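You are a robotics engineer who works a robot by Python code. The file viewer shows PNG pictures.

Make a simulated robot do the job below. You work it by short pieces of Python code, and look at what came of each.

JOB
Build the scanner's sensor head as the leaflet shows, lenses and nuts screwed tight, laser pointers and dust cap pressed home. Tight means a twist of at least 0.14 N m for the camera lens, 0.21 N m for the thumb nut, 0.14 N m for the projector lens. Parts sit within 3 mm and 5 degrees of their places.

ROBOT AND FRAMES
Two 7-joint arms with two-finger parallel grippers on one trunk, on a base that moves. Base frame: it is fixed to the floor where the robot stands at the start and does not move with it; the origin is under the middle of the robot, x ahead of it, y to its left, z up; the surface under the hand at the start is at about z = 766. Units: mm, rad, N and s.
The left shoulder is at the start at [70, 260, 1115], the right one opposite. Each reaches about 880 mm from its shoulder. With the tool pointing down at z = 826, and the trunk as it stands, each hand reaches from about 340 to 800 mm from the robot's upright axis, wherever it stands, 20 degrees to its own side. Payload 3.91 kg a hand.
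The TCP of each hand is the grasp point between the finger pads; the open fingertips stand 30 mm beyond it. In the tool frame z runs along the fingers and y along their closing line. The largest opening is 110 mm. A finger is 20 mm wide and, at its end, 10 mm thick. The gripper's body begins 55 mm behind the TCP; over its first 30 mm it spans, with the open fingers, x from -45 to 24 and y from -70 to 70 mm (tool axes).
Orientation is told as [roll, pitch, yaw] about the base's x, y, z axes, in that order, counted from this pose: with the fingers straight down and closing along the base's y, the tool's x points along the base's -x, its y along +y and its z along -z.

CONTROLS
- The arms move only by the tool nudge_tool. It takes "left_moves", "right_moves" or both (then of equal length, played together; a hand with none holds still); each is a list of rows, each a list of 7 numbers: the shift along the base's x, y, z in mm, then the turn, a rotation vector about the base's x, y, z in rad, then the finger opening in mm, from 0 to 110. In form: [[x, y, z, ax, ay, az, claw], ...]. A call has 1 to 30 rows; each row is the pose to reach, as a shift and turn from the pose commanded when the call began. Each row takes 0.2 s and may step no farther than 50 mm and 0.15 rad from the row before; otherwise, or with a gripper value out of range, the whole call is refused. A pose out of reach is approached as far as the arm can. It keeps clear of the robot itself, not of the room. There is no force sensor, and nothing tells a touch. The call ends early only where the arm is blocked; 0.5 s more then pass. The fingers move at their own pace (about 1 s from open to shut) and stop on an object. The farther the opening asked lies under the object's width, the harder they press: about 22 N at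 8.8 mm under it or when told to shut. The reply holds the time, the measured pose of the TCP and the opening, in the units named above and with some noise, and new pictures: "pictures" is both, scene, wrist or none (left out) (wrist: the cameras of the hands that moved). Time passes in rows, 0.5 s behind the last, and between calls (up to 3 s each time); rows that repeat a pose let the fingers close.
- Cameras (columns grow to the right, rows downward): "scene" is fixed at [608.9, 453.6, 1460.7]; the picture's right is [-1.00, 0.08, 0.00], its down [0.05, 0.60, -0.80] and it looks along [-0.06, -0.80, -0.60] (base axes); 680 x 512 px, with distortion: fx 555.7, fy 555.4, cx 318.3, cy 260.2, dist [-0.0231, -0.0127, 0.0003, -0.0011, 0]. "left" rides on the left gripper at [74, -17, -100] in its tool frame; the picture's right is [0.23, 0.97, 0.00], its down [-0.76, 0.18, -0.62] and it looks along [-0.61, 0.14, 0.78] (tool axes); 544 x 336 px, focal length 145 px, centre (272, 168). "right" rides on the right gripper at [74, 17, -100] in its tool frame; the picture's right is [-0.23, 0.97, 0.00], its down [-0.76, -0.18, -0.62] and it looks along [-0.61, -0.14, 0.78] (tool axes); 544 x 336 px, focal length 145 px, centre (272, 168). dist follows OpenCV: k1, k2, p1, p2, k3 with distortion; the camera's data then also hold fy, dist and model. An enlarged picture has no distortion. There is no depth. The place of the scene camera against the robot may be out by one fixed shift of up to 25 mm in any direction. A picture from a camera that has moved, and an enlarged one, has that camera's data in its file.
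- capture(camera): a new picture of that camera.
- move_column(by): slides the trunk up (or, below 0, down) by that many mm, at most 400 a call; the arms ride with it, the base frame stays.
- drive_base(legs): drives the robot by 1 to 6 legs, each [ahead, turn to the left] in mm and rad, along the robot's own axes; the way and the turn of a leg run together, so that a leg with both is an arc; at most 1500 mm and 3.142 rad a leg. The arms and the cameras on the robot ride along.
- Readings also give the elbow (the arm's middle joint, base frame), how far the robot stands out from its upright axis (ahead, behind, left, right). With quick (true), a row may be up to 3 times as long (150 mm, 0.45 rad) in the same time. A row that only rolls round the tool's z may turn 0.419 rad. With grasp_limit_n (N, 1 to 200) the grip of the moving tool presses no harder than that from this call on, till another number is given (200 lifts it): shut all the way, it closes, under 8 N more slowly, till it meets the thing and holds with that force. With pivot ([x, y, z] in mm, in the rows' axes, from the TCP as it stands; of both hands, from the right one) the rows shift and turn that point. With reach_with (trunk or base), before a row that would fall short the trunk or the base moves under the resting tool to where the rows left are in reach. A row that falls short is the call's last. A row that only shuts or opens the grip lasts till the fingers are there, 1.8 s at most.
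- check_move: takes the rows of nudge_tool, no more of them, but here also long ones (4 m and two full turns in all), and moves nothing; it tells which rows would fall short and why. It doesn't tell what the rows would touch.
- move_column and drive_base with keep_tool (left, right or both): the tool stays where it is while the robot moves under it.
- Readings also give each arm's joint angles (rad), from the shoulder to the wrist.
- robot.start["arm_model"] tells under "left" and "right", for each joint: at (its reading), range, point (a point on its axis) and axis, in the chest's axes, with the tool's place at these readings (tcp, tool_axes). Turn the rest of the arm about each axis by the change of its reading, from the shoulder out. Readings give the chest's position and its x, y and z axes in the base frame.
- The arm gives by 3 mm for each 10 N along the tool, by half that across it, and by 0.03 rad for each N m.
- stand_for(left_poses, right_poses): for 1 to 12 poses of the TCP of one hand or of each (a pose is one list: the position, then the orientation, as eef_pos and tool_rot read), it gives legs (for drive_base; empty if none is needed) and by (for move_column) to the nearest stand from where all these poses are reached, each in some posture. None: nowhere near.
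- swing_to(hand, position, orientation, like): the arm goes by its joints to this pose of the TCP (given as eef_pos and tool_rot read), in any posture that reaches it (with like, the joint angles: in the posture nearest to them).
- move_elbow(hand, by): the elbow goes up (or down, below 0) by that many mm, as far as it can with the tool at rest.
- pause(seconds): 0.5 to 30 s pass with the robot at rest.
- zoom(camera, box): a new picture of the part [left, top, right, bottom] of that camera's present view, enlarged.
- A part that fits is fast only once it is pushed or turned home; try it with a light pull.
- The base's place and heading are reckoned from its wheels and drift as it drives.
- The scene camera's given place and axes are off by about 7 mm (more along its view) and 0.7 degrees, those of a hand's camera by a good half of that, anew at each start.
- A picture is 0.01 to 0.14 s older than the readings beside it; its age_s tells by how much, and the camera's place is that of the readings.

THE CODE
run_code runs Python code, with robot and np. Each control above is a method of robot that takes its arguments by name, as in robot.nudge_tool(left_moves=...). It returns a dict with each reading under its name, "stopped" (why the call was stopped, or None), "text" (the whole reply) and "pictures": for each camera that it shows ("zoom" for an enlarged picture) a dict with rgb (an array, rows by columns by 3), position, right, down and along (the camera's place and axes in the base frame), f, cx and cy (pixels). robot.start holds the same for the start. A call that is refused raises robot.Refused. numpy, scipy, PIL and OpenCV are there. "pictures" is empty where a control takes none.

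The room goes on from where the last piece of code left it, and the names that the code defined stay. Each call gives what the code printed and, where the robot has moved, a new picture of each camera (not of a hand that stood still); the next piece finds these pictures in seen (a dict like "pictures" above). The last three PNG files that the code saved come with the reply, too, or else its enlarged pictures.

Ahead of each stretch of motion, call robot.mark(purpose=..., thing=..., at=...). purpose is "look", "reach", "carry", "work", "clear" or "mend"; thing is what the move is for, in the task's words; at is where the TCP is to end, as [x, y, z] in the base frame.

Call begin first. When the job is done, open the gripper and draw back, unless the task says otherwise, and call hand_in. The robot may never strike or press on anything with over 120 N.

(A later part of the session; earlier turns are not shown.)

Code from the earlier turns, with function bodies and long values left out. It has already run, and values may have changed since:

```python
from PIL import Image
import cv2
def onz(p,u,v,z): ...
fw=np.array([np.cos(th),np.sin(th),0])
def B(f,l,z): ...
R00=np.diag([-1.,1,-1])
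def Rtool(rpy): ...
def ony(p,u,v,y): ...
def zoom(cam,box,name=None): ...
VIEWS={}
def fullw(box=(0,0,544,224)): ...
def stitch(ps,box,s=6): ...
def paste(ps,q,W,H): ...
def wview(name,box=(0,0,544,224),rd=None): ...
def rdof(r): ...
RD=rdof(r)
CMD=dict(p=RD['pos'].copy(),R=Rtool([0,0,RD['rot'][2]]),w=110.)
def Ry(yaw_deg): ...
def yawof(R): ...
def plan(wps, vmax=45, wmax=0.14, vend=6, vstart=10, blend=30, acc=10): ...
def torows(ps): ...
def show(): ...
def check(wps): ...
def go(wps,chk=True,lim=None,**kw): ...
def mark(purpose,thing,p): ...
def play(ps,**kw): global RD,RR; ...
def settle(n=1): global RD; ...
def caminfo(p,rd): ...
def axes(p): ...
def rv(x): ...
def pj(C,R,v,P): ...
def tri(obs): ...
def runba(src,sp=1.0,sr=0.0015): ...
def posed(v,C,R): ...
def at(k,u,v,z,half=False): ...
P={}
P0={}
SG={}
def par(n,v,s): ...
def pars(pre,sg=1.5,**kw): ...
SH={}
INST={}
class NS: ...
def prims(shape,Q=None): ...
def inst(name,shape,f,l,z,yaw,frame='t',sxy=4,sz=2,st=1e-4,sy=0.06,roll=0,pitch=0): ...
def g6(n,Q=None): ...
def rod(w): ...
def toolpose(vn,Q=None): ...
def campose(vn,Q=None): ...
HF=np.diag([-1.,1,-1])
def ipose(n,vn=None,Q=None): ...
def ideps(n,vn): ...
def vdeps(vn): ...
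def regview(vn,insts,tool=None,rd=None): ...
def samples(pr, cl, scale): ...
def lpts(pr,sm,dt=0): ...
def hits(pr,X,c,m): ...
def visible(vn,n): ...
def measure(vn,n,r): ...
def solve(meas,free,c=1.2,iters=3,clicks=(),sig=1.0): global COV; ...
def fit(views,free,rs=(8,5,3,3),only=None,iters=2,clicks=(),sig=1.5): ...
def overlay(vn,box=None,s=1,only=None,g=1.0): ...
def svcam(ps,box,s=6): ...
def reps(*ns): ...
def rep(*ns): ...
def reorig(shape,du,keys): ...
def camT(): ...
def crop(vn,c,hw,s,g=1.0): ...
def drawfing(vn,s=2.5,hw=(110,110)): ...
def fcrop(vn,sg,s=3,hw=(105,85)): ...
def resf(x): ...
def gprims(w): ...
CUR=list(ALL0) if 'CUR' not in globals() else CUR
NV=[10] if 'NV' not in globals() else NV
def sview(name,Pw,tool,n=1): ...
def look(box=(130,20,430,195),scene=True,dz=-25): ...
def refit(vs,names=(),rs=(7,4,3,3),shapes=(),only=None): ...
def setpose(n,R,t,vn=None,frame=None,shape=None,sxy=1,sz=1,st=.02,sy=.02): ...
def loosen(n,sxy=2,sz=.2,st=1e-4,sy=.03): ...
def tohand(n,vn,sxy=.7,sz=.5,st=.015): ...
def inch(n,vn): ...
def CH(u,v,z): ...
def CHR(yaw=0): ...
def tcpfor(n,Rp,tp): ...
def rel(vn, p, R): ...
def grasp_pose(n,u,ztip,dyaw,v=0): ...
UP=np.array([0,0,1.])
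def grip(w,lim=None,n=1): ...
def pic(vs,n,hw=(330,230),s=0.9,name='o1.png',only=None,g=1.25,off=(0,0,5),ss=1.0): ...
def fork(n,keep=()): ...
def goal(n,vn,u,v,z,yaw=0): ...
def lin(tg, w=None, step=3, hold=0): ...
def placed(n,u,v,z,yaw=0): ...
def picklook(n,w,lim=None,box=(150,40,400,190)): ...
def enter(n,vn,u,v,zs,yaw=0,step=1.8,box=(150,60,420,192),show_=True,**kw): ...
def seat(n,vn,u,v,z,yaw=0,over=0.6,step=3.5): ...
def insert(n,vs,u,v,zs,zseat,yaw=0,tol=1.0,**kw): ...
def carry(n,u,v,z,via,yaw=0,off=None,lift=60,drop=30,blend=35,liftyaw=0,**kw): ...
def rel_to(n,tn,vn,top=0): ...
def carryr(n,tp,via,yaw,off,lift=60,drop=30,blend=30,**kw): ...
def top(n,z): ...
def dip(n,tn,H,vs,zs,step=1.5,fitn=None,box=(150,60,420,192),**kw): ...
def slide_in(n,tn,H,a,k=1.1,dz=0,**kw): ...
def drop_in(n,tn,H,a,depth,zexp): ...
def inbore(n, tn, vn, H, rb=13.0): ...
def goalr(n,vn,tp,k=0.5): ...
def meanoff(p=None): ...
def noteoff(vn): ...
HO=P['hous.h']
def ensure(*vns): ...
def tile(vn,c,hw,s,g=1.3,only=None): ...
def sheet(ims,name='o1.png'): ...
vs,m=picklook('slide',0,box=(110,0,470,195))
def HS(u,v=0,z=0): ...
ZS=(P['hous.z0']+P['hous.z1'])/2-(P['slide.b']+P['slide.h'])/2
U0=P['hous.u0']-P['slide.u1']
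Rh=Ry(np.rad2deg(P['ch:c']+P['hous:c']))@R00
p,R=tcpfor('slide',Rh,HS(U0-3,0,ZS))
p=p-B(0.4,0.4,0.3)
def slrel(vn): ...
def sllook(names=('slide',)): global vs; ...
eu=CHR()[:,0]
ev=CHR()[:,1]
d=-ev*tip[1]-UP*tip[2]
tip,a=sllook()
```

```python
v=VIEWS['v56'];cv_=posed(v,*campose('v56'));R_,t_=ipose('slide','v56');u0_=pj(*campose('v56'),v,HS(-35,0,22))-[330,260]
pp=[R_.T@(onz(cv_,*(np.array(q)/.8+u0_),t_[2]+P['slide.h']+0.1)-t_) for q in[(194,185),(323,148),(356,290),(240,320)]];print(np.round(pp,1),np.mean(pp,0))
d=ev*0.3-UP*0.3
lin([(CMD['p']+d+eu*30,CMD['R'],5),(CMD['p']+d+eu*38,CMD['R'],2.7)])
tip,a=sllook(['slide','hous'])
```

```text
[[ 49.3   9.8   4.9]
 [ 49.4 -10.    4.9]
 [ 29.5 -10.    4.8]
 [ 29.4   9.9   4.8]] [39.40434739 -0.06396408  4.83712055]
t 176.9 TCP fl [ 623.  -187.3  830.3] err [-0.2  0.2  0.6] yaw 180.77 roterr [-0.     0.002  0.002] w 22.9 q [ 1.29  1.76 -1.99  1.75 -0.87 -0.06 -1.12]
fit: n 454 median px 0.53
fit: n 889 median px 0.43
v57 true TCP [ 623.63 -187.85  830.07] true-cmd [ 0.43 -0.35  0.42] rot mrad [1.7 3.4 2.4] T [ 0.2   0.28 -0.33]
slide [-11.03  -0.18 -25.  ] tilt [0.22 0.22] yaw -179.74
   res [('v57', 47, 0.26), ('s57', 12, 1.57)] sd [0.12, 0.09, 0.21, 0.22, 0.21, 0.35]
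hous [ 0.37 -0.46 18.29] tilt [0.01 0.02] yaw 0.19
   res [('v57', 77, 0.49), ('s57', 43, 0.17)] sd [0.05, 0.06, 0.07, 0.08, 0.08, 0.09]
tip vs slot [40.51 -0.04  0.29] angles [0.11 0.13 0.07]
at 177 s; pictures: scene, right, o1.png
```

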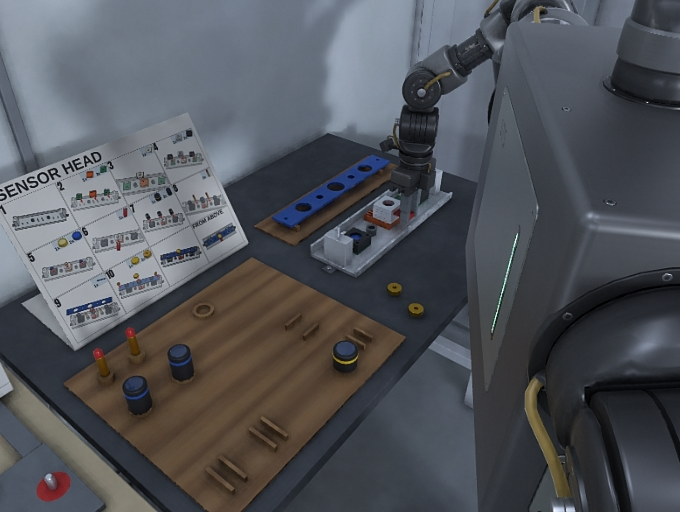

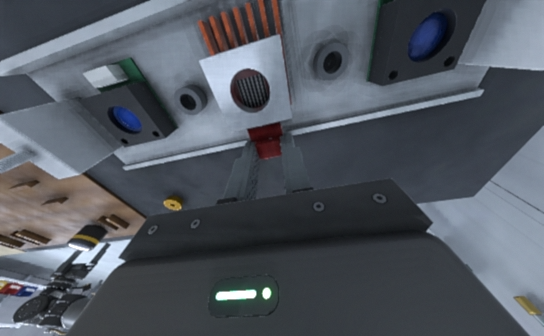

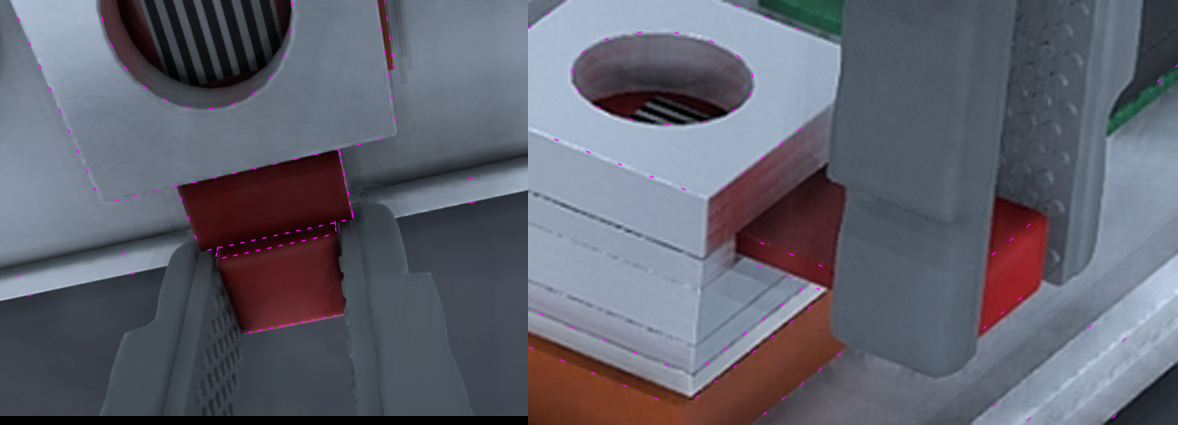

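```python
lin([(CMD['p']+eu*3.5,CMD['R'],1.2)])
tip,a=sllook(['slide','hous'])
sheet([tile(vs[0],HS(-12,0,25),(300,280),.8,1.4)])
```

```text
t 177.7 TCP fl [ 625.5 -186.7  829.6] err [-1.2  0.8 -0.1] yaw 180.77 roterr [-0.     0.002  0.002] w 22.9 q [ 1.29  1.75 -1.99  1.74 -0.87 -0.05 -1.12]
fit: n 474 median px 0.65
fit: n 910 median px 0.38
v58 true TCP [ 626.25 -187.6   829.39] true-cmd [-0.44 -0.15 -0.27] rot mrad [1.  3.  2.1] T [ 0.57 -0.21  0.46]
slide [-11.13  -0.14 -24.78] tilt [0.21 0.25] yaw -179.77
   res [('v58', 44, 0.41), ('s58', 12, 0.42)] sd [0.11, 0.1, 0.18, 0.22, 0.21, 0.36]
hous [ 0.46 -0.41 18.26] tilt [0.   0.03] yaw 0.09
   res [('v58', 78, 0.45), ('s58', 41, 0.26)] sd [0.05, 0.06, 0.07, 0.08, 0.08, 0.09]
tip vs slot [43.16  0.05 -0.08] angles [0.08 0.06 0.12]
at 178 s; pictures: scene, o1.png
```

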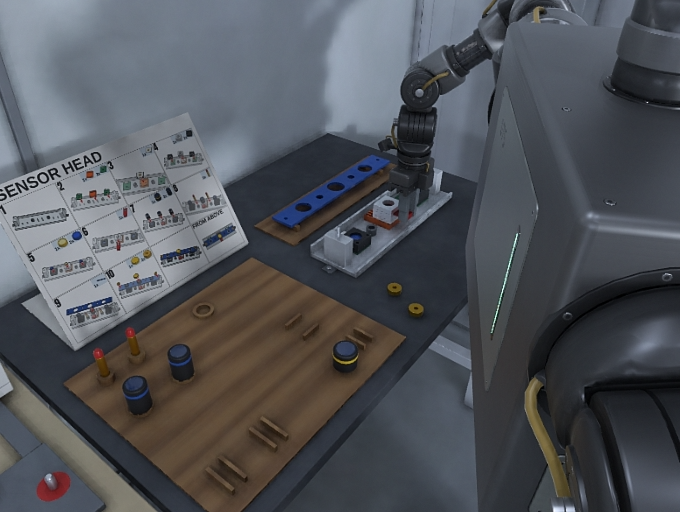

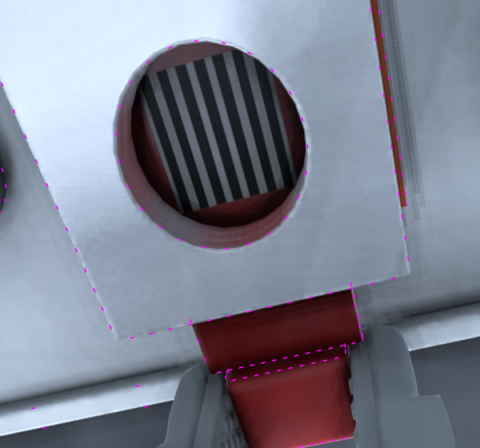

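```python
mark('clear','red pattern slide',CMD['p']+UP*45)
grip(36)
fork('slide');inst('slide','slide',U0+43.16,0,14.4,0,frame='hous',sxy=.3,sz=.3,st=.004,sy=.006)
p,R=grasp_pose('pl',0,14.5,275);p=p-B(1.2,0.2,-0.3)
wps=[(CMD['p']+UP*55,CMD['R'],38),(B(585,0,885),Ry(225),50),(B(505,205,858),R,58),(p+UP*32,R,58),(p,R,58)]
mark('reach','projector lens',p)
go(wps,blend=25,vmax=48,wmax=.146)
vs,m=picklook('pl',0,box=(110,10,470,195));noteoff(vs[0]);pic(vs,m,hw=(300,260),s=.9,name='o2.png',off=(0,0,20),g=1.5)
```

```text
t 178.8 TCP fl [ 626.7 -188.   830.6] err [ 0.  -0.6  0.9] yaw 180.82 roterr [-0.     0.004  0.003] w 36.1 q [ 1.29  1.75 -1.99  1.74 -0.88 -0.05 -1.12]
t 183.2 TCP fl [484.6 225.1 809.9] err [ 0.3  0.9 -0.2] yaw -85.09 roterr [-0.003  0.002 -0.002] w 57.3 q [ 1.3   0.54 -2.11  2.37 -1.23 -0.64 -0.94]
t 184.4 TCP fl [483.5 224.4 810.4] err [-0.9  0.2  0.3] yaw -85.03 roterr [-0.003  0.003 -0.001] w 40.0 q [ 1.3   0.54 -2.11  2.37 -1.23 -0.64 -0.94]
fit: n 4 median px 0.23
fit: n 77 median px 0.69
v59 true TCP [484.46 224.49 809.82] true-cmd [ 0.13  0.29 -0.26] rot mrad [-4.   2.1 -0.8] T [ 0.33 -0.32 -0.32]
pl [485.17 223.83 767.94] tilt [-0.09 -0.  ] yaw 0.0
   res [('v59', 31, 1.4), ('s59', 36, 0.64)] sd [0.16, 0.22, 0.2, 0.21, 0.2, 0.0]
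pl [  0.57   0.75 -41.87] tilt [0.14 0.13] yaw 85.05
at 184 s; pictures: scene, right, o2.png
```

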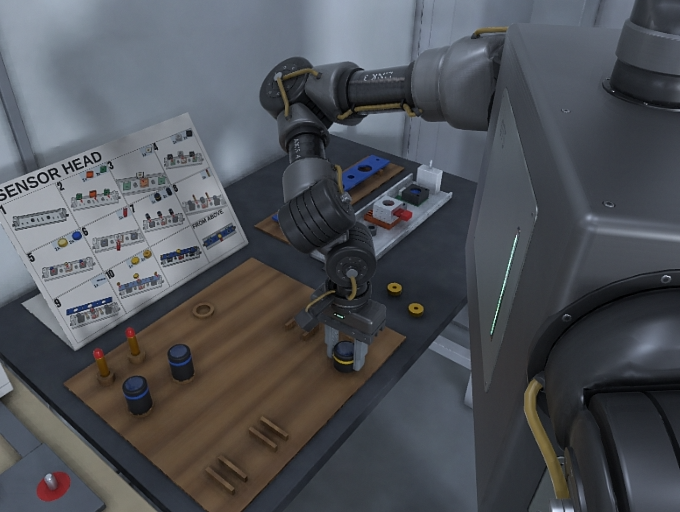

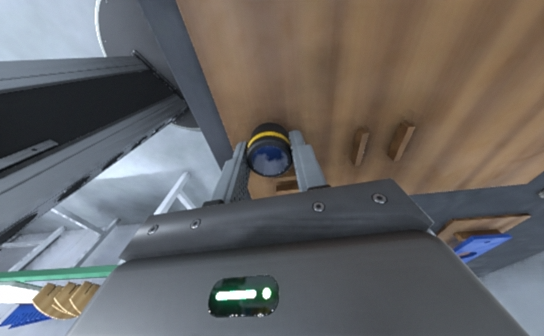

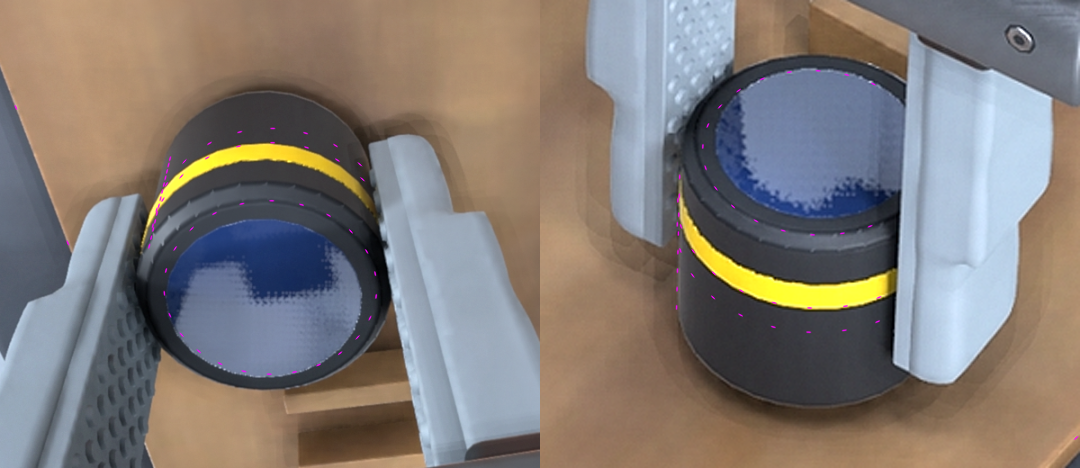

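```python
pars('plens',2,r=20.5,h=42.5,ri=15.7,b0=26.4,b1=31.5,rb=20.7,z0=5.5)
SH['plens']=lambda s:[('cyl',0,0,s.r,s.z0,s.h-2,'vb'),('hole',0,0,s.ri,0,s.h,'t'),('cyl',0,0,s.rb,s.b0,s.b1,'tbn')]
pls=[x for x in INST if x.startswith('pl#')];print(pls)
for x in pls: par(x+':z',767.6,1e-4);SG[x+':x']=SG[x+':y']=2
pv=['s0','v3','v6','v28','v32','v59','s59'];ensure(*pv)
fit(pv,lambda k:k.startswith('plens.') or k.split(':')[0] in pls,only=pls,rs=(10,7,5,3,3));reps('plens');rep(*pls)
pars('lens',1,z0=5.5)
SH['lens']=lambda s:[('cyl',0,0,s.r,s.z0,s.h-2,'vb'),('hole',0,0,s.ri,0,s.h,'t'),('cyl',0,0,s.rb,s.b0,s.b1,'tbn')]
for k in('h','ri','b0','b1','r','rb'): SG['lens.'+k]=1.5
for x in('le1','le2'): P[x+':z']=767.6;SG[x+':z']=1e-4
P['lens.h']+=.5;P['lens.b0']+=.5;P['lens.b1']+=.5
lv=['s0','v1','v5','v6','v11','v23','v24'];ensure(*lv)
fit(lv,lambda k:k.startswith('lens.') or k.split(':')[0] in('le1','le2'),only=['le1','le2'],rs=(8,5,3,3));reps('lens');rep('le1','le2')
c=ipose(m)[1]+UP*22
sheet([tile('v59',c,(190,210),1.2,1.5),tile('s59',c,(100,120),2.1,1.5),tile('s0',top('le1',30),(110,150),1.7,1.7)])
```

```text
['pl#35', 'pl#36']
fit: n 348 median px 0.62
plens r=20.43 h=41.40 ri=15.34 b0=27.14 b1=32.46 rb=20.66 z0=5.62
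pl#35 [485.55 224.56 767.6 ] tilt [0. 0.] yaw 0.0
pl#36 [484.19 223.99 767.6 ] tilt [0.06 0.01] yaw 0.0
fit: n 579 median px 0.68
lens r=17.81 h=57.65 ri=14.48 b0=42.06 b1=47.33 rb=18.10 z0=6.36
le1 [676.82 494.19 767.6 ] tilt [0. 0.] yaw 0.0
le2 [677.97 409.17 767.6 ] tilt [0. 0.] yaw 0.0
at 184 s; pictures: o1.png
```

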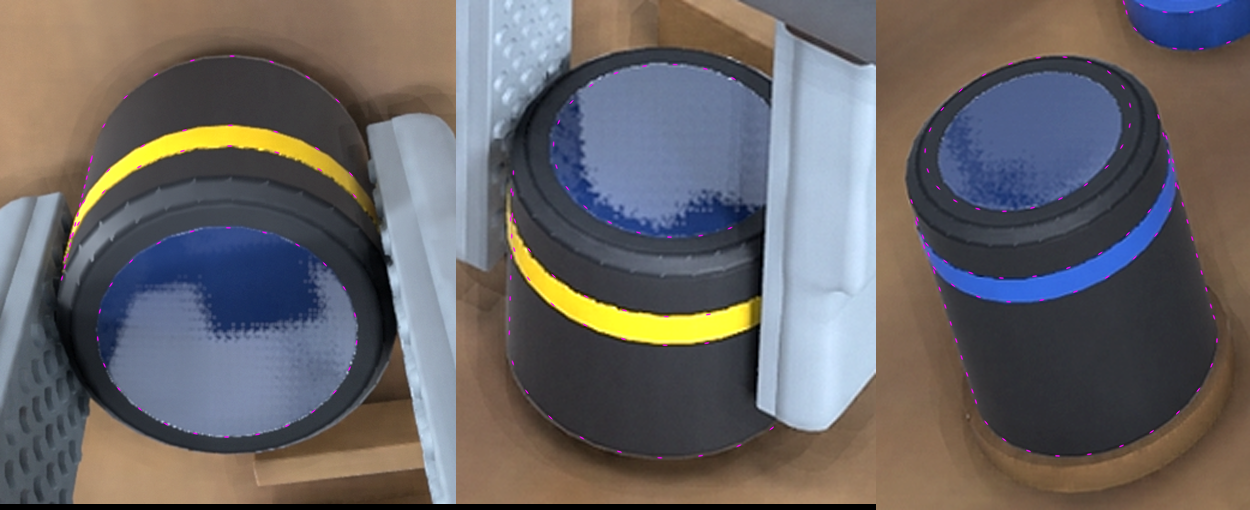

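```python
pars('lens',1,h=56.3,ri=12.8)
fit(lv,lambda k:k.startswith('lens.') or k.split(':')[0] in('le1','le2'),only=['le1','le2'],rs=(5,3,3));reps('lens');rep('le1','le2')
setpose('pl',*ipose('pl#36'),vn='v59',frame='h',sxy=.5,sz=.4,st=.008,sy=1e-4);rep('pl')
carryr('pl',top('hous',HO+2.6),[(545,120,885,275),(610,0,915,277),(670,-160,915,278)],278,B(0.4,0.1,0.1),lift=42,drop=25,blend=25)
vs=look(box=(110,10,470,195),dz=-35);refit(vs,['pl','hous']);noteoff(vs[0]);print(rel_to('pl','hous',vs[0],HO));pic(vs,'pl',hw=(300,260),s=.9,off=(0,0,10),g=1.3)
```

```text
fit: n 581 median px 0.54
lens r=17.83 h=56.21 ri=12.92 b0=42.03 b1=47.29 rb=18.11 z0=6.35
le1 [676.85 494.23 767.6 ] tilt [0. 0.] yaw 0.0
le2 [678.02 409.23 767.6 ] tilt [0. 0.] yaw 0.0
pl [  0.32  -0.21 -42.22] tilt [0.14 0.27] yaw 85.05
t 188.4 TCP fl [ 675.5 -185.3  865.1] err [-0.8  1.  -0.2] yaw -81.94 roterr [-0.009  0.003  0.001] w 39.9 q [ 1.45  1.7  -1.94  1.64 -1.08 -0.02 -2.85]
fit: n 320 median px 0.6
fit: n 928 median px 0.35
v60 true TCP [ 676.23 -186.18  865.61] true-cmd [-0.1   0.09  0.32] rot mrad [-7.3  0.3  0.5] T [-0.23  0.01  0.32]
pl [  0.49  -0.27 -42.4 ] tilt [0.08 0.05] yaw 85.05
   res [('v60', 67, 0.5), ('s60', 52, 0.17)] sd [0.12, 0.12, 0.14, 0.2, 0.2, 0.0]
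hous [ 0.27 -0.27 18.29] tilt [-0.01  0.01] yaw -0.1
   res [('v60', 27, 0.22), ('s60', 30, 0.35)] sd [0.07, 0.09, 0.1, 0.08, 0.08, 0.11]
(array([-0.35087279, -0.6538181 ,  2.60937101]), array([-0.34530955, -0.05898132]))
at 188 s; pictures: scene, right, o1.png
```

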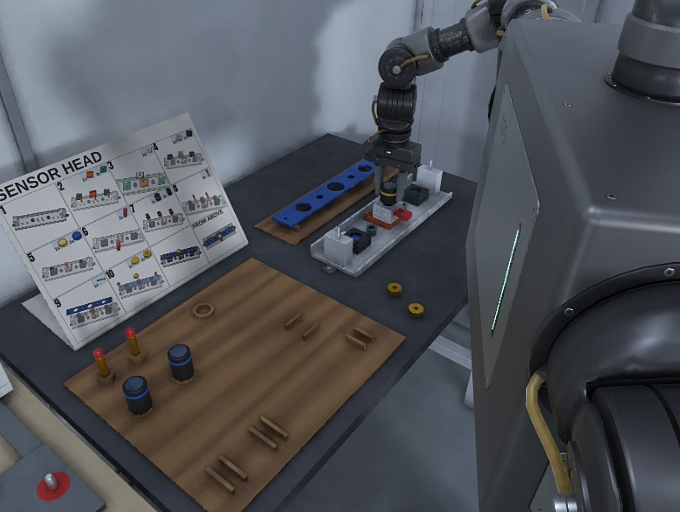

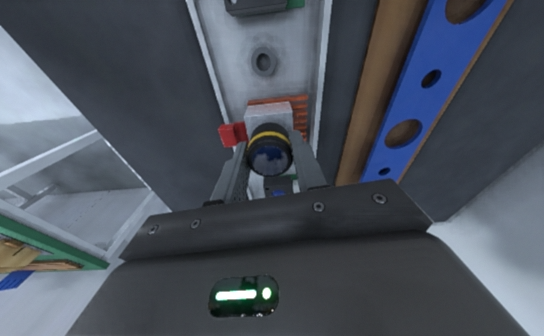

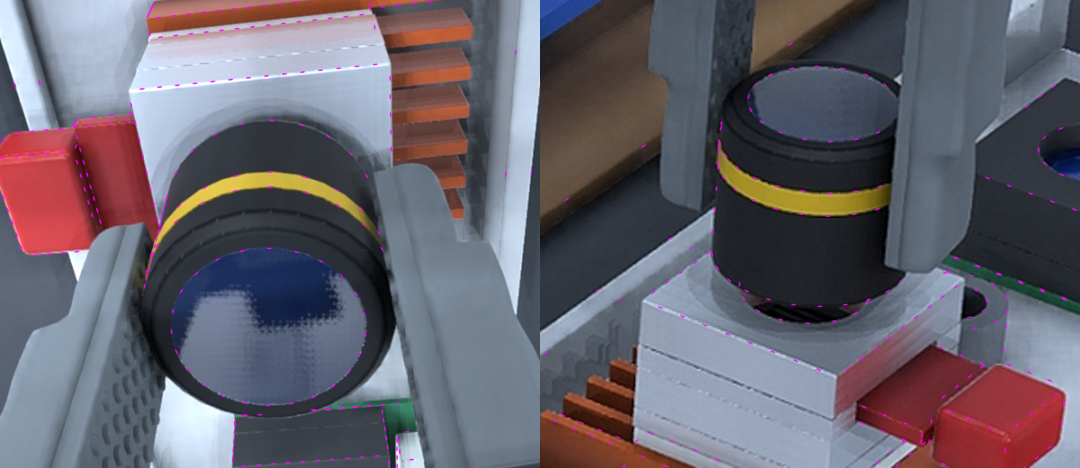

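```python
mark('work','projector lens',CMD['p']-UP*8)
vs,a=dip('pl','hous',HO,vs,[1.6,0.5,-3.2],hw=(300,260),off=(0,0,10),g=1.3)
```

```text
t 189.5 TCP fl [ 676.  -185.6  860.1] err [-0.4  0.1  0.5] yaw -81.88 roterr [-0.006  0.002  0.002] w 39.9 q [ 1.44  1.7  -1.96  1.62 -1.06 -0.01 -2.85]
fit: n 259 median px 0.49
fit: n 816 median px 0.33
v61 true TCP [ 676.51 -185.77  860.57] true-cmd [ 0.17 -0.07  0.94] rot mrad [-5.5 -0.7  0.9] T [0.3  0.11 0.19]
pl [  0.44  -0.26 -42.42] tilt [0.09 0.12] yaw 85.05
   res [('v61', 66, 0.4), ('s61', 51, 0.15)] sd [0.12, 0.11, 0.14, 0.19, 0.19, 0.0]
rel [-0.02 -0.12 -2.45] [-0.18 -0.12]
at 190 s; pictures: scene, right, o1.png
```

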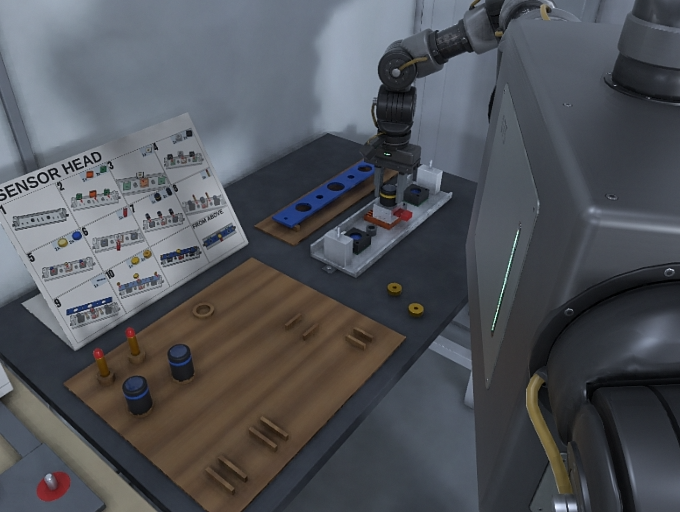

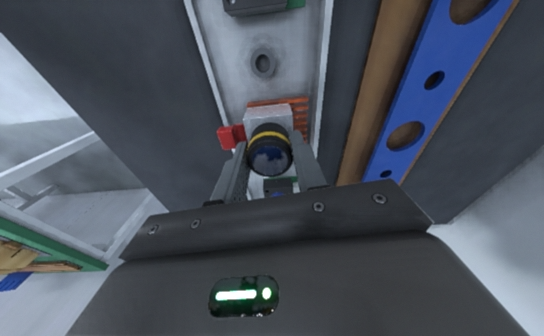

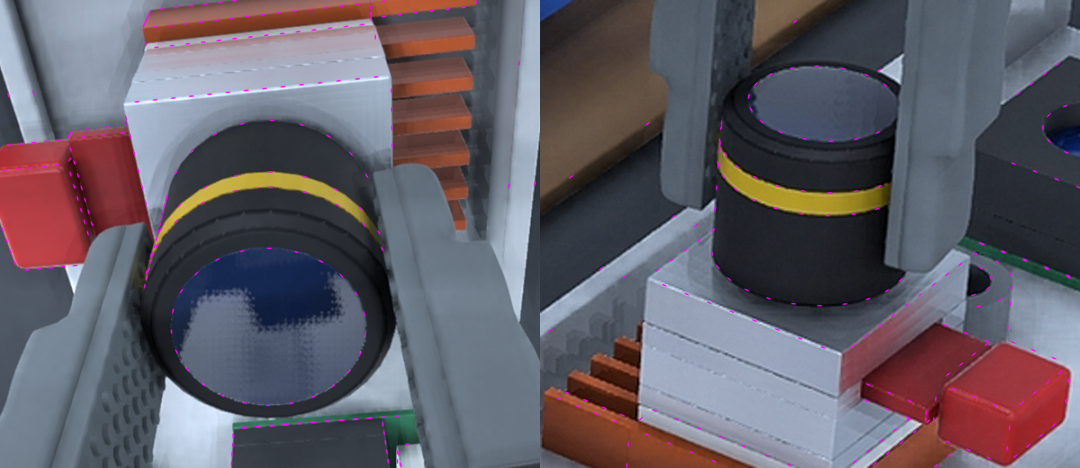

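```python
def lk(n,tn,H,fitn=(),**kw):
    vs=look(box=(150,40,420,192),dz=-35);refit(vs,[n]+list(fitn));a=rel_to(n,tn,vs[0],H);print('rel',a[0].round(2),a[1].round(2));pic(vs,n,**{**dict(hw=(300,260),s=.8,off=(0,0,10),g=1.3),**kw});return vs,a
lin([(CMD['p']-UP*2.0,CMD['R'],1.0)])
vs,a=lk('pl','hous',HO)
```

```text
t 190.1 TCP fl [ 676.  -185.6  860.1] err [-0.4  0.1  2.5] yaw -81.88 roterr [-0.006  0.002  0.002] w 39.9 q [ 1.44  1.7  -1.96  1.62 -1.06 -0.01 -2.85]
fit: n 279 median px 0.51
fit: n 849 median px 0.34
v62 true TCP [ 676.51 -185.77  860.57] true-cmd [ 0.17 -0.08  2.94] rot mrad [-5.5 -0.7  0.7] T [0.31 0.09 0.19]
pl [  0.44  -0.26 -42.43] tilt [0.11 0.14] yaw 85.05
   res [('v62', 67, 0.42), ('s62', 51, 0.15)] sd [0.12, 0.11, 0.14, 0.19, 0.19, 0.0]
rel [-0.01 -0.12 -2.46] [-0.16 -0.13]
at 190 s; pictures: scene, o1.png
```

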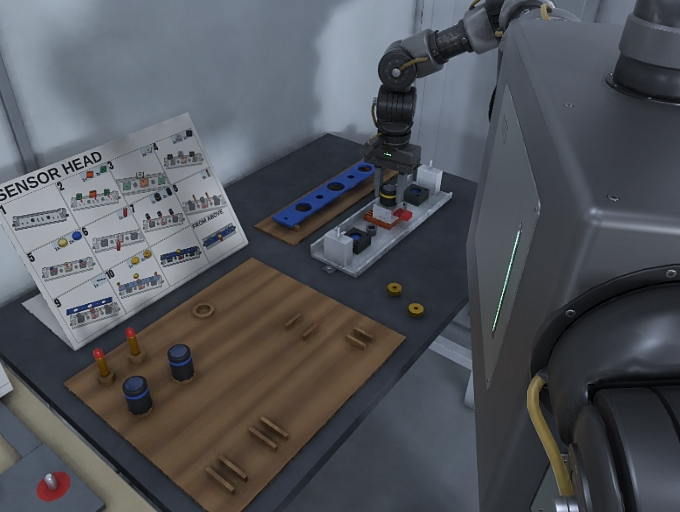

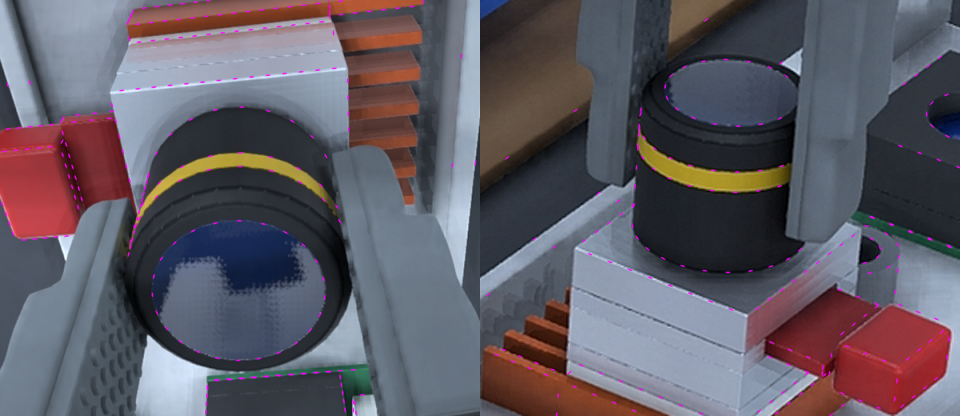

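```python
def turn(n,deg,dz=0.0,step=0.146):
    # clockwise (deg>0) about the held part's axis
    o=(CMD['R']@HF)@g6(n)[:3];o[2]=0;N=int(np.ceil(abs(np.deg2rad(deg))/step));p0,R0_=CMD['p'].copy(),CMD['R'].copy()
    ps=[]
    for k in range(1,N+1):
        Rz=rod([0,0,-np.deg2rad(deg)*k/N]);ps.append((p0+o-Rz@o-UP*dz*k/N,Rz@R0_,CMD['w']))
    play(ps)
turn('pl',200,1.2)
vs,a=lk('pl','hous',HO,['hous'])
```

```text
t 195.3 TCP fl [ 675.5 -185.9  860.7] err [-0.3  0.6  4.3] yaw 78.21 roterr [-0.003  0.001  0.004] w 39.9 q [ 1.48  1.71 -1.97  1.62 -1.09 -0.02  0.63]
fit: n 308 median px 0.8
fit: n 896 median px 0.4
v63 true TCP [ 675.99 -186.53  860.27] true-cmd [0.19 0.02 3.85] rot mrad [-2.  -0.7  5.4] T [-0.4  -0.6  -0.03]
pl [  0.54  -0.31 -42.54] tilt [0.05 0.06] yaw 85.05
   res [('v63', 67, 0.45), ('s63', 43, 0.22)] sd [0.13, 0.13, 0.11, 0.22, 0.19, 0.0]
hous [ 0.2  -0.4  18.28] tilt [ 0.   -0.03] yaw 0.16
   res [('v63', 21, 0.52), ('s63', 22, 0.45)] sd [0.06, 0.09, 0.1, 0.08, 0.08, 0.11]
rel [ 0.17  0.35 -2.85] [-0.17  0.05]
at 195 s; pictures: scene, right, o1.png
```

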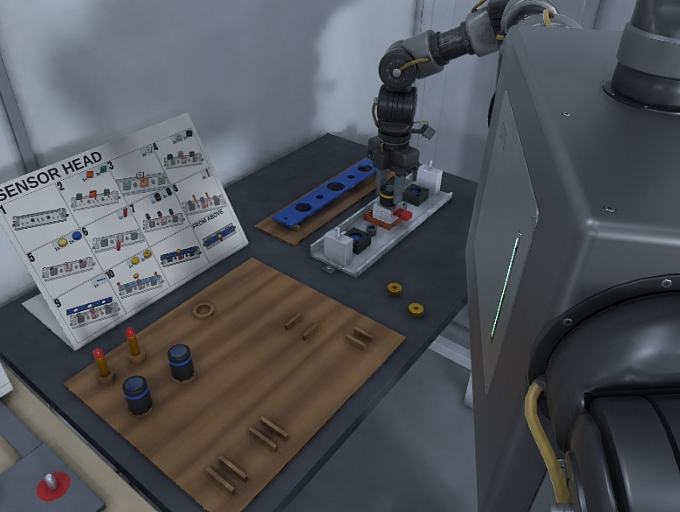

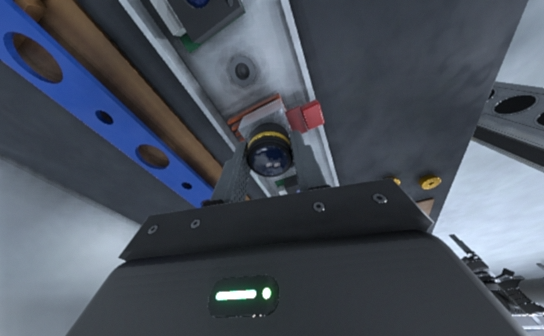

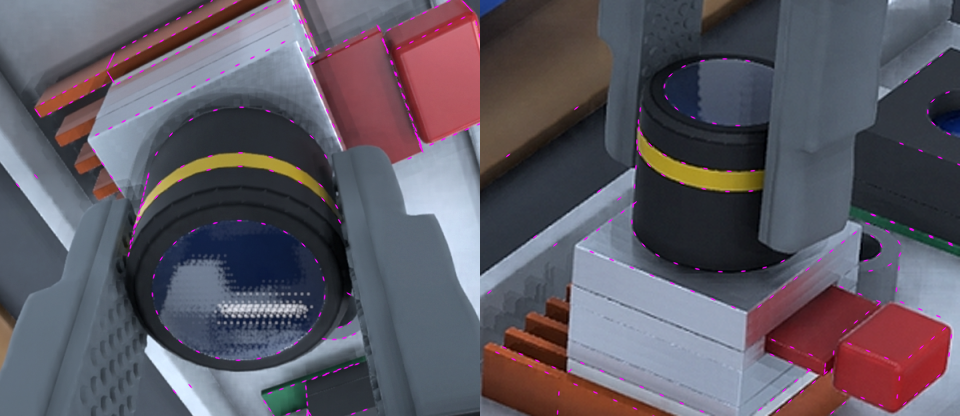

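```python
turn('pl',128,0)
vs,a=lk('pl','hous',HO,['hous'])
```

```text
t 198.9 TCP fl [ 675.3 -185.1  859.9] err [-0.8  0.3  3.5] yaw -49.74 roterr [-0.007 -0.001  0.005] w 39.9 q [ 1.74  1.72 -2.17  1.62 -1.14 -0.05  2.84]
fit: n 292 median px 0.59
fit: n 880 median px 0.43
v64 true TCP [ 676.05 -185.02  859.96] true-cmd [-0.05  0.45  3.54] rot mrad [-6.2 -2.2  4.5] T [ 0.22 -0.1   0.03]
pl [  0.43  -0.28 -42.46] tilt [0.09 0.19] yaw 85.05
   res [('v64', 67, 0.42), ('s64', 49, 0.14)] sd [0.12, 0.11, 0.15, 0.18, 0.19, 0.0]
hous [-0.05 -0.18 18.22] tilt [ 0.02 -0.02] yaw -0.47
   res [('v64', 23, 0.2), ('s64', 20, 0.2)] sd [0.07, 0.09, 0.11, 0.08, 0.08, 0.13]
rel [ 0.19  0.49 -3.03] [-0.17 -0.05]
at 199 s; pictures: scene, right, o1.png
```

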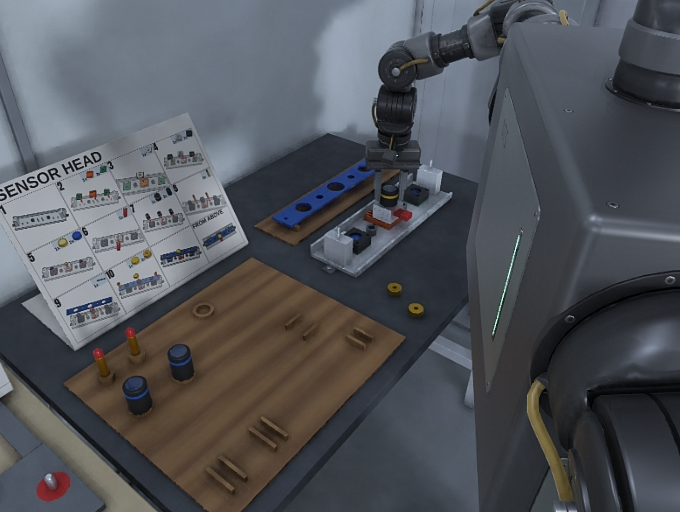

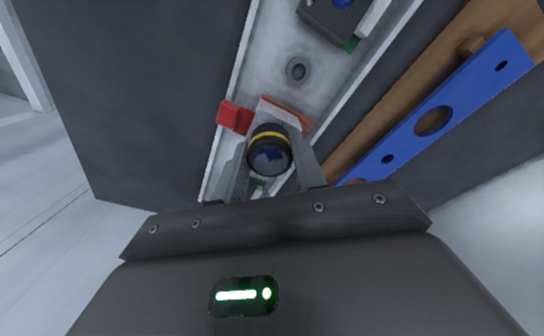

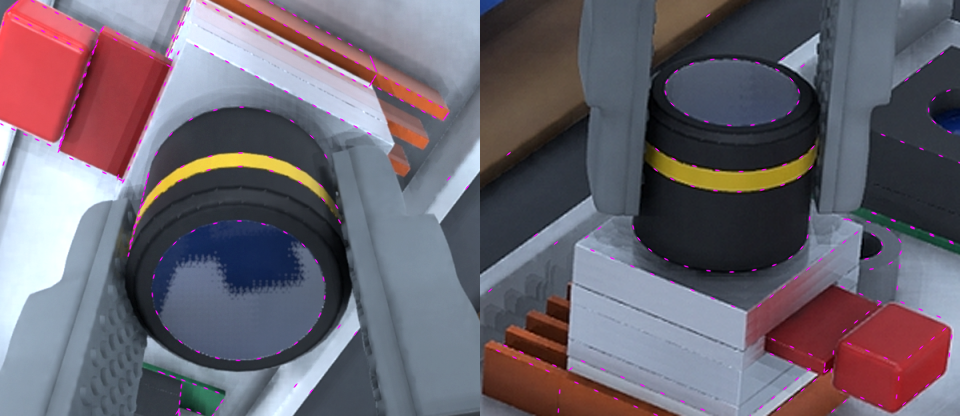

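```python
def rewind(n,deg,wopen,wclose=0,lim=None,shift=None):
    global vs
    R,t=ipose(n,vs[0]);grip(wopen)
    N=int(np.ceil(np.deg2rad(deg)/.41));p0,R0_=CMD['p'].copy(),CMD['R'].copy()
    ps=[(p0,rod([0,0,np.deg2rad(deg)*k/N])@R0_,wopen) for k in range(1,N+1)]
    playroll(ps,deg,N)
    grip(wclose,lim)
    NV[0]+=1;vn='v%d'%NV[0];wview(vn,(150,40,420,192),RD);regview(vn,CUR);VIEWS[vn]['cmd']=dict(CMD)
    sview('s%d'%NV[0],RD['pos']-UP*35,vn);vs=[vn,'s%d'%NV[0]]
    fork(n,keep=vs);setpose(n,R,t,vn,frame='h',sxy=1,sz=1,st=.008,sy=1e-4);refit(vs,[n])
def playroll(ps,deg,N):
    global RD,RR
    rows=[[0,0,0,0,0,float(np.deg2rad(deg)*k/N),float(ps[-1][2])] for k in range(1,N+1)]
    RR=robot.nudge_tool(right_moves=rows);RD=rdof(RR)
    if RR['stopped']: print(RR['text']);raise RuntimeError('stopped')
    CMD.update(R=ps[-1][1].copy());show()
def play(ps,**kw):
    global RD,RR
    n=int(np.ceil(len(ps)/30));k=int(np.ceil(len(ps)/n))
    for i in range(0,len(ps),k):
        ch=ps[i:i+k];rows=torows(ch)
        # keep rotation vectors continuous beyond half a turn
        prev=np.zeros(3)
        for r_ in rows:
            w=np.array(r_[3:6]);a=np.linalg.norm(w)
            if a>1e-6 and np.linalg.norm(w-prev)>1: w=w*(a-2*np.pi)/a
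            r_[3:6]=[float(x) for x in w];prev=w
        RR=robot.nudge_tool(right_moves=rows,**kw); RD=rdof(RR)
        extra=[l for l in RR['text'].split('\n') if ':' not in l or not l.split(':')[0].startswith(('t','left_','right_','robot x','stands out','chest','right joints allow'))]
        if RR['stopped'] or extra: print('STOP/NOTE:',RR['stopped'],extra)
        if RR['stopped']:
            CMD.update(p=RD['pos'].copy(),R=Rtool(RD['rot']),w=ch[-1][2]); show(); raise RuntimeError('stopped')
        CMD.update(p=ch[-1][0].copy(),R=ch[-1][1].copy(),w=ch[-1][2])
    show()
rewind('pl',328,54)
print(rel_to('pl','hous',vs[0],HO))
turn('pl',165,1.0)
vs,a=lk('pl','hous',HO,['hous'])
```

```text
t 199.6 TCP fl [ 675.4 -184.1  855.8] err [-0.7  1.3 -0.6] yaw -49.85 roterr [-0.006  0.001  0.003] w 54.1 q [ 1.73  1.71 -2.18  1.62 -1.12 -0.05  2.85]
t 203.0 TCP fl [ 675.8 -185.   854.7] err [-0.3  0.5 -1.7] yaw -81.94 roterr [-0.005  0.     0.001] w 54.1 q [ 1.39  1.69 -1.92  1.62 -1.04 -0.01 -2.85]
t 204.0 TCP fl [ 675.7 -186.5  856.3] err [-0.4 -1.  -0.1] yaw -81.94 roterr [-0.003  0.001  0.001] w 40.3 q [ 1.39  1.69 -1.92  1.62 -1.04 -0.01 -2.85]
fit: n 259 median px 0.73
fit: n 827 median px 0.46
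v65 true TCP [ 676.7  -185.93  856.27] true-cmd [ 0.6  -0.46 -0.16] rot mrad [-2.8 -1.   1.7] T [0.52 0.84 0.26]
pl [ -0.11  -0.39 -38.7 ] tilt [-0.04 -0.02] yaw 117.2
   res [('v65', 66, 0.48), ('s65', 52, 0.36)] sd [0.12, 0.12, 0.15, 0.19, 0.18, 0.0]
(array([ 0.31976295,  0.29876226, -2.95635827]), array([-0.20568689, -0.00668199]))
t 208.4 TCP fl [ 675.3 -186.3  856. ] err [ 0.  -0.8  0.6] yaw 112.53 roterr [-0.001  0.002 -0.008] w 40.3 q [ 1.5   1.7  -2.    1.62 -1.07 -0.02  0.03]
fit: n 218 median px 0.41
fit: n 802 median px 0.37
v66 true TCP [ 675.8  -185.92  855.72] true-cmd [ 0.51 -0.44  0.29] rot mrad [-1.4  2.6 -6.9] T [-0.08 -0.15 -0.24]
pl [ -0.02  -0.42 -38.75] tilt [-0.07 -0.05] yaw 117.2
   res [('v66', 66, 0.42), ('s66', 47, 0.27)] sd [0.13, 0.13, 0.11, 0.21, 0.18, 0.0]
hous [ 0.01  0.2  18.33] tilt [-0.05 -0.05] yaw -0.18
   res [('v66', 23, 1.02), ('s66', 17, 0.61)] sd [0.08, 0.09, 0.1, 0.08, 0.08, 0.12]
rel [ 0.03  0.06 -3.67] [0.05 0.15]
at 208 s; pictures: scene, right, o1.png
```

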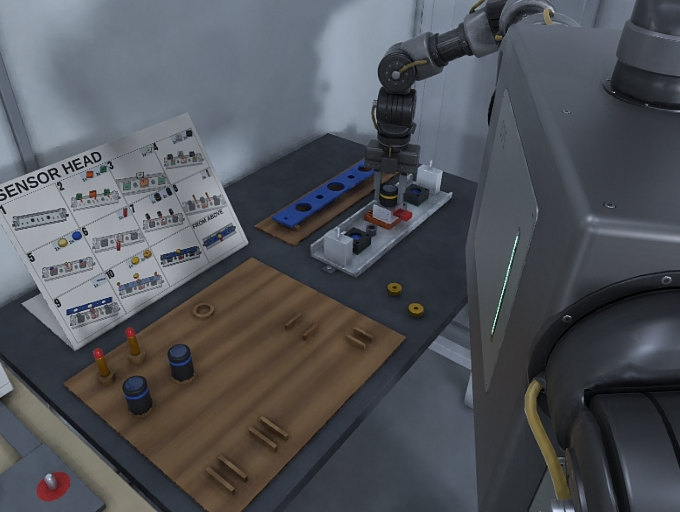

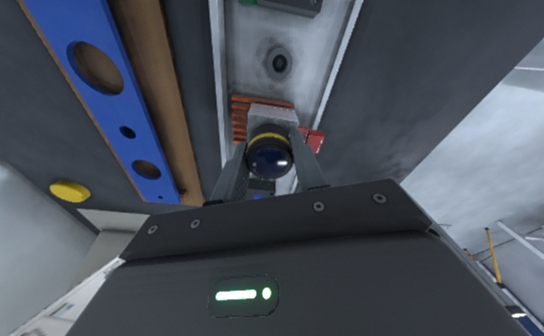

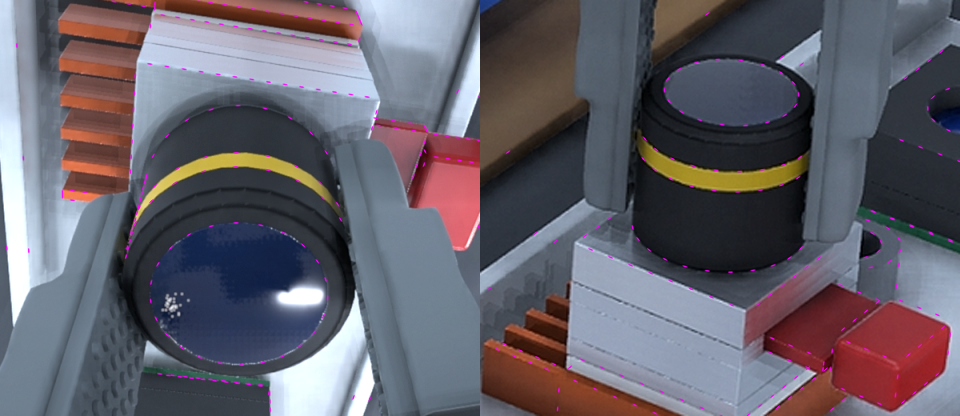

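```python
turn('pl',164,0.9)
vs,a=lk('pl','hous',HO,['hous'])
```

```text
t 212.8 TCP fl [ 675.8 -185.5  855.5] err [-0.2 -0.4  1. ] yaw -51.17 roterr [-0.005 -0.    -0.003] w 40.3 q [ 1.66  1.71 -2.13  1.61 -1.1  -0.04  2.88]
fit: n 288 median px 0.58
fit: n 874 median px 0.39
v67 true TCP [ 676.84 -185.33  855.49] true-cmd [ 0.81 -0.26  0.97] rot mrad [-5.7 -0.1 -1.7] T [ 0.06 -0.38 -0.29]
pl [ -0.09  -0.43 -38.91] tilt [-0.1   0.14] yaw 117.2
   res [('v67', 66, 0.57), ('s67', 49, 0.21)] sd [0.13, 0.12, 0.17, 0.18, 0.19, 0.0]
hous [ 0.05 -0.01 18.12] tilt [ 0.   -0.06] yaw -0.27
   res [('v67', 23, 0.59), ('s67', 17, 0.29)] sd [0.07, 0.1, 0.11, 0.08, 0.08, 0.11]
rel [ 0.36  0.36 -3.84] [-0.28  0.22]
at 213 s; pictures: scene, right, o1.png
```

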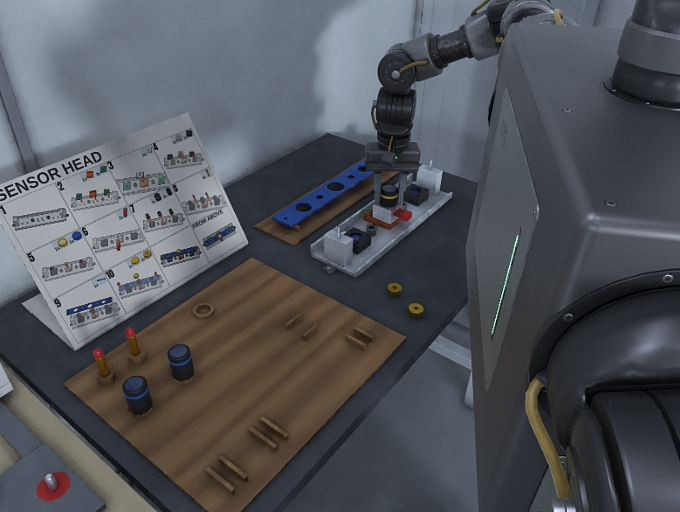

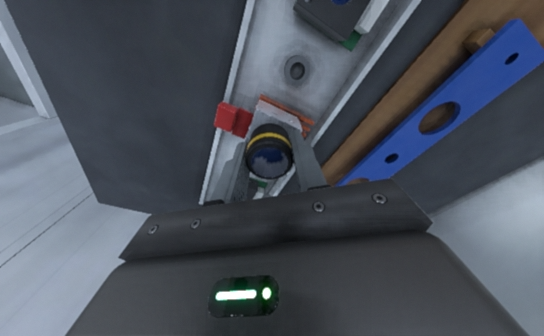

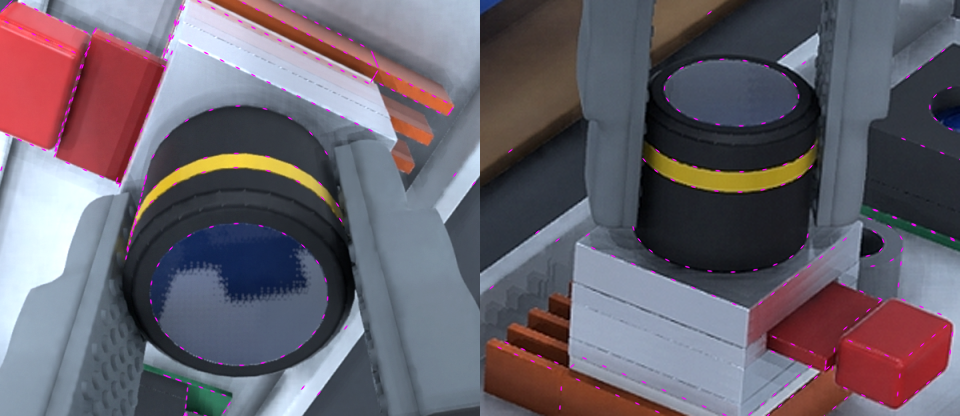

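```python
def knurl(vn,n,z,r,dz=2.2):
    # unwrap a band of the lens's top edge in hand-frame angle
    v=VIEWS[vn];nn=[x for x in v['insts'] if x.split('#')[0]==n][0];R,t=ipose(nn,vn);Rt,pt=toolpose(vn);Rh=Rt@HF
    an=np.deg2rad(np.linspace(110,250,700));rr=np.linspace(r-4,r+1,50);A_,R_=np.meshgrid(an,rr)
    X=t+np.stack([R_*np.cos(A_),R_*np.sin(A_),np.full_like(A_,z)],-1)@Rh.T;uv=pj(*campose(vn),v,X).astype(np.float32)
    g=cv2.remap(v['rgb'].mean(2).astype(np.float32),uv[...,0],uv[...,1],cv2.INTER_CUBIC);g=g-cv2.GaussianBlur(g,(0,0),sigmaX=12,sigmaY=.1)
    return np.clip(128+g*14,0,255).astype(np.uint8)
Image.fromarray(np.vstack([np.pad(knurl(vn,'pl',39.5,21),((0,4),(0,0))) for vn in('v60','v62','v63','v64','v65','v66','v67')])).save('o1.png')
for vn in ('v62','v63','v64','v65','v66','v67'):
    nn=[x for x in VIEWS[vn]['insts'] if x.split('#')[0]=='pl'][0];print(vn,inch(nn,vn)[0].round(2))
```

```text
v62 [ 0.24 -0.37 46.32]
v63 [ 0.3  -0.15 46.03]
v64 [ 0.14  0.3  45.72]
v65 [ 0.22  0.08 45.58]
v66 [ 0.06  0.21 45.03]
v67 [ 0.38  0.35 44.8 ]
at 213 s; pictures: o1.png
```

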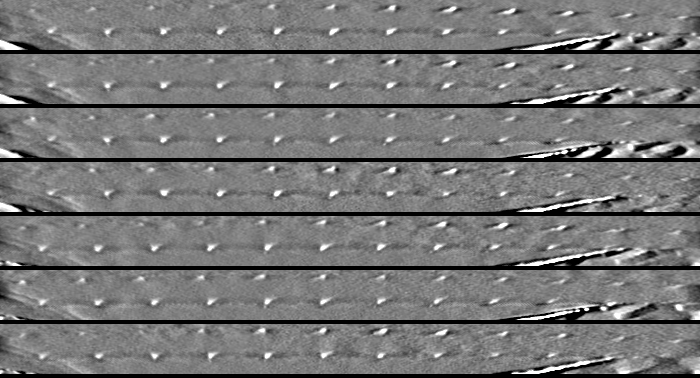

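```python
def stroke(deg,dz=0.9,step=0.36):
    global RD,RR
    a=np.deg2rad(deg);N=int(np.ceil((a-.12)/step));an=np.r_[.12,.12+(a-.12)*np.arange(1,N+1)/N]
    rows=[[0,0,-dz,0,0,float(-x),float(CMD['w'])] for x in an]
    RR=robot.nudge_tool(right_moves=rows);RD=rdof(RR)
    if RR['stopped']:
        print('STOP',RR['stopped']);CMD.update(p=RD['pos'].copy(),R=Rtool(RD['rot']));show();return False
    CMD.update(p=CMD['p']-UP*dz,R=rod([0,0,-a])@CMD['R']);show();return True
KN=dict(pl=(39.5,21),le1=(54.3,18.5),le2=(54.3,18.5))
def kn(n,vns,name='o2.png'): Image.fromarray(np.vstack([np.pad(knurl(vn,n,*KN[n]),((0,4),(0,0))) for vn in vns])).save(name)
rewind('pl',330,54);k0=vs[0]
stroke(330)
vs,a=lk('pl','hous',HO,['hous'],s=.6);print(inch('pl',vs[0])[0].round(2));kn('pl',[k0,vs[0]])
```

```text
t 213.6 TCP fl [ 676.6 -184.5  854.6] err [0.5 0.6 0.1] yaw -51.11 roterr [-0.006  0.001 -0.002] w 53.9 q [ 1.66  1.7  -2.13  1.62 -1.09 -0.04  2.88]
t 217.0 TCP fl [ 676.9 -185.9  855.2] err [ 0.9 -0.8  0.7] yaw -81.02 roterr [-0.004  0.002 -0.   ] w 53.9 q [ 1.32  1.69 -1.86  1.63 -1.03 -0.   -2.86]
t 217.7 TCP fl [ 676.9 -186.   855. ] err [ 0.8 -0.9  0.5] yaw -80.9 roterr [-0.004  0.     0.002] w 39.8 q [ 1.32  1.69 -1.86  1.63 -1.03 -0.   -2.86]
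fit: n 256 median px 0.66
fit: n 821 median px 0.46
v68 true TCP [ 676.66 -185.91  854.82] true-cmd [ 0.62 -0.84  0.29] rot mrad [-3.7 -0.4  0.6] T [0.5  0.55 0.18]
pl [ -0.38  -0.29 -38.  ] tilt [-0.01  0.05] yaw 147.04
   res [('v68', 67, 0.36), ('s68', 52, 0.32)] sd [0.12, 0.11, 0.15, 0.18, 0.18, 0.0]
t 221.5 TCP fl [ 675.3 -185.6  854.1] err [-0.8 -0.5  0.5] yaw -50.94 roterr [-0.006 -0.004  0.001] w 39.8 q [ 1.67  1.71 -2.14  1.62 -1.1  -0.04  2.87]
fit: n 283 median px 0.66
fit: n 871 median px 0.37
v69 true TCP [ 676.57 -185.5   854.29] true-cmd [ 0.54 -0.43  0.66] rot mrad [-5.7 -5.2  1.6] T [ 0.68 -0.24 -0.01]
pl [ -0.25  -0.39 -38.31] tilt [-0.12  0.14] yaw 147.04
   res [('v69', 67, 0.56), ('s69', 47, 0.2)] sd [0.13, 0.11, 0.17, 0.18, 0.19, 0.0]
hous [-0.1  -0.02 18.16] tilt [ 0.01 -0.06] yaw -0.37
   res [('v69', 20, 0.7), ('s69', 17, 0.33)] sd [0.07, 0.1, 0.11, 0.08, 0.08, 0.11]
rel [ 0.35  0.36 -4.49] [-0.3  -0.05]
[ 0.23  0.33 44.19]
at 222 s; pictures: scene, o1.png, o2.png
```

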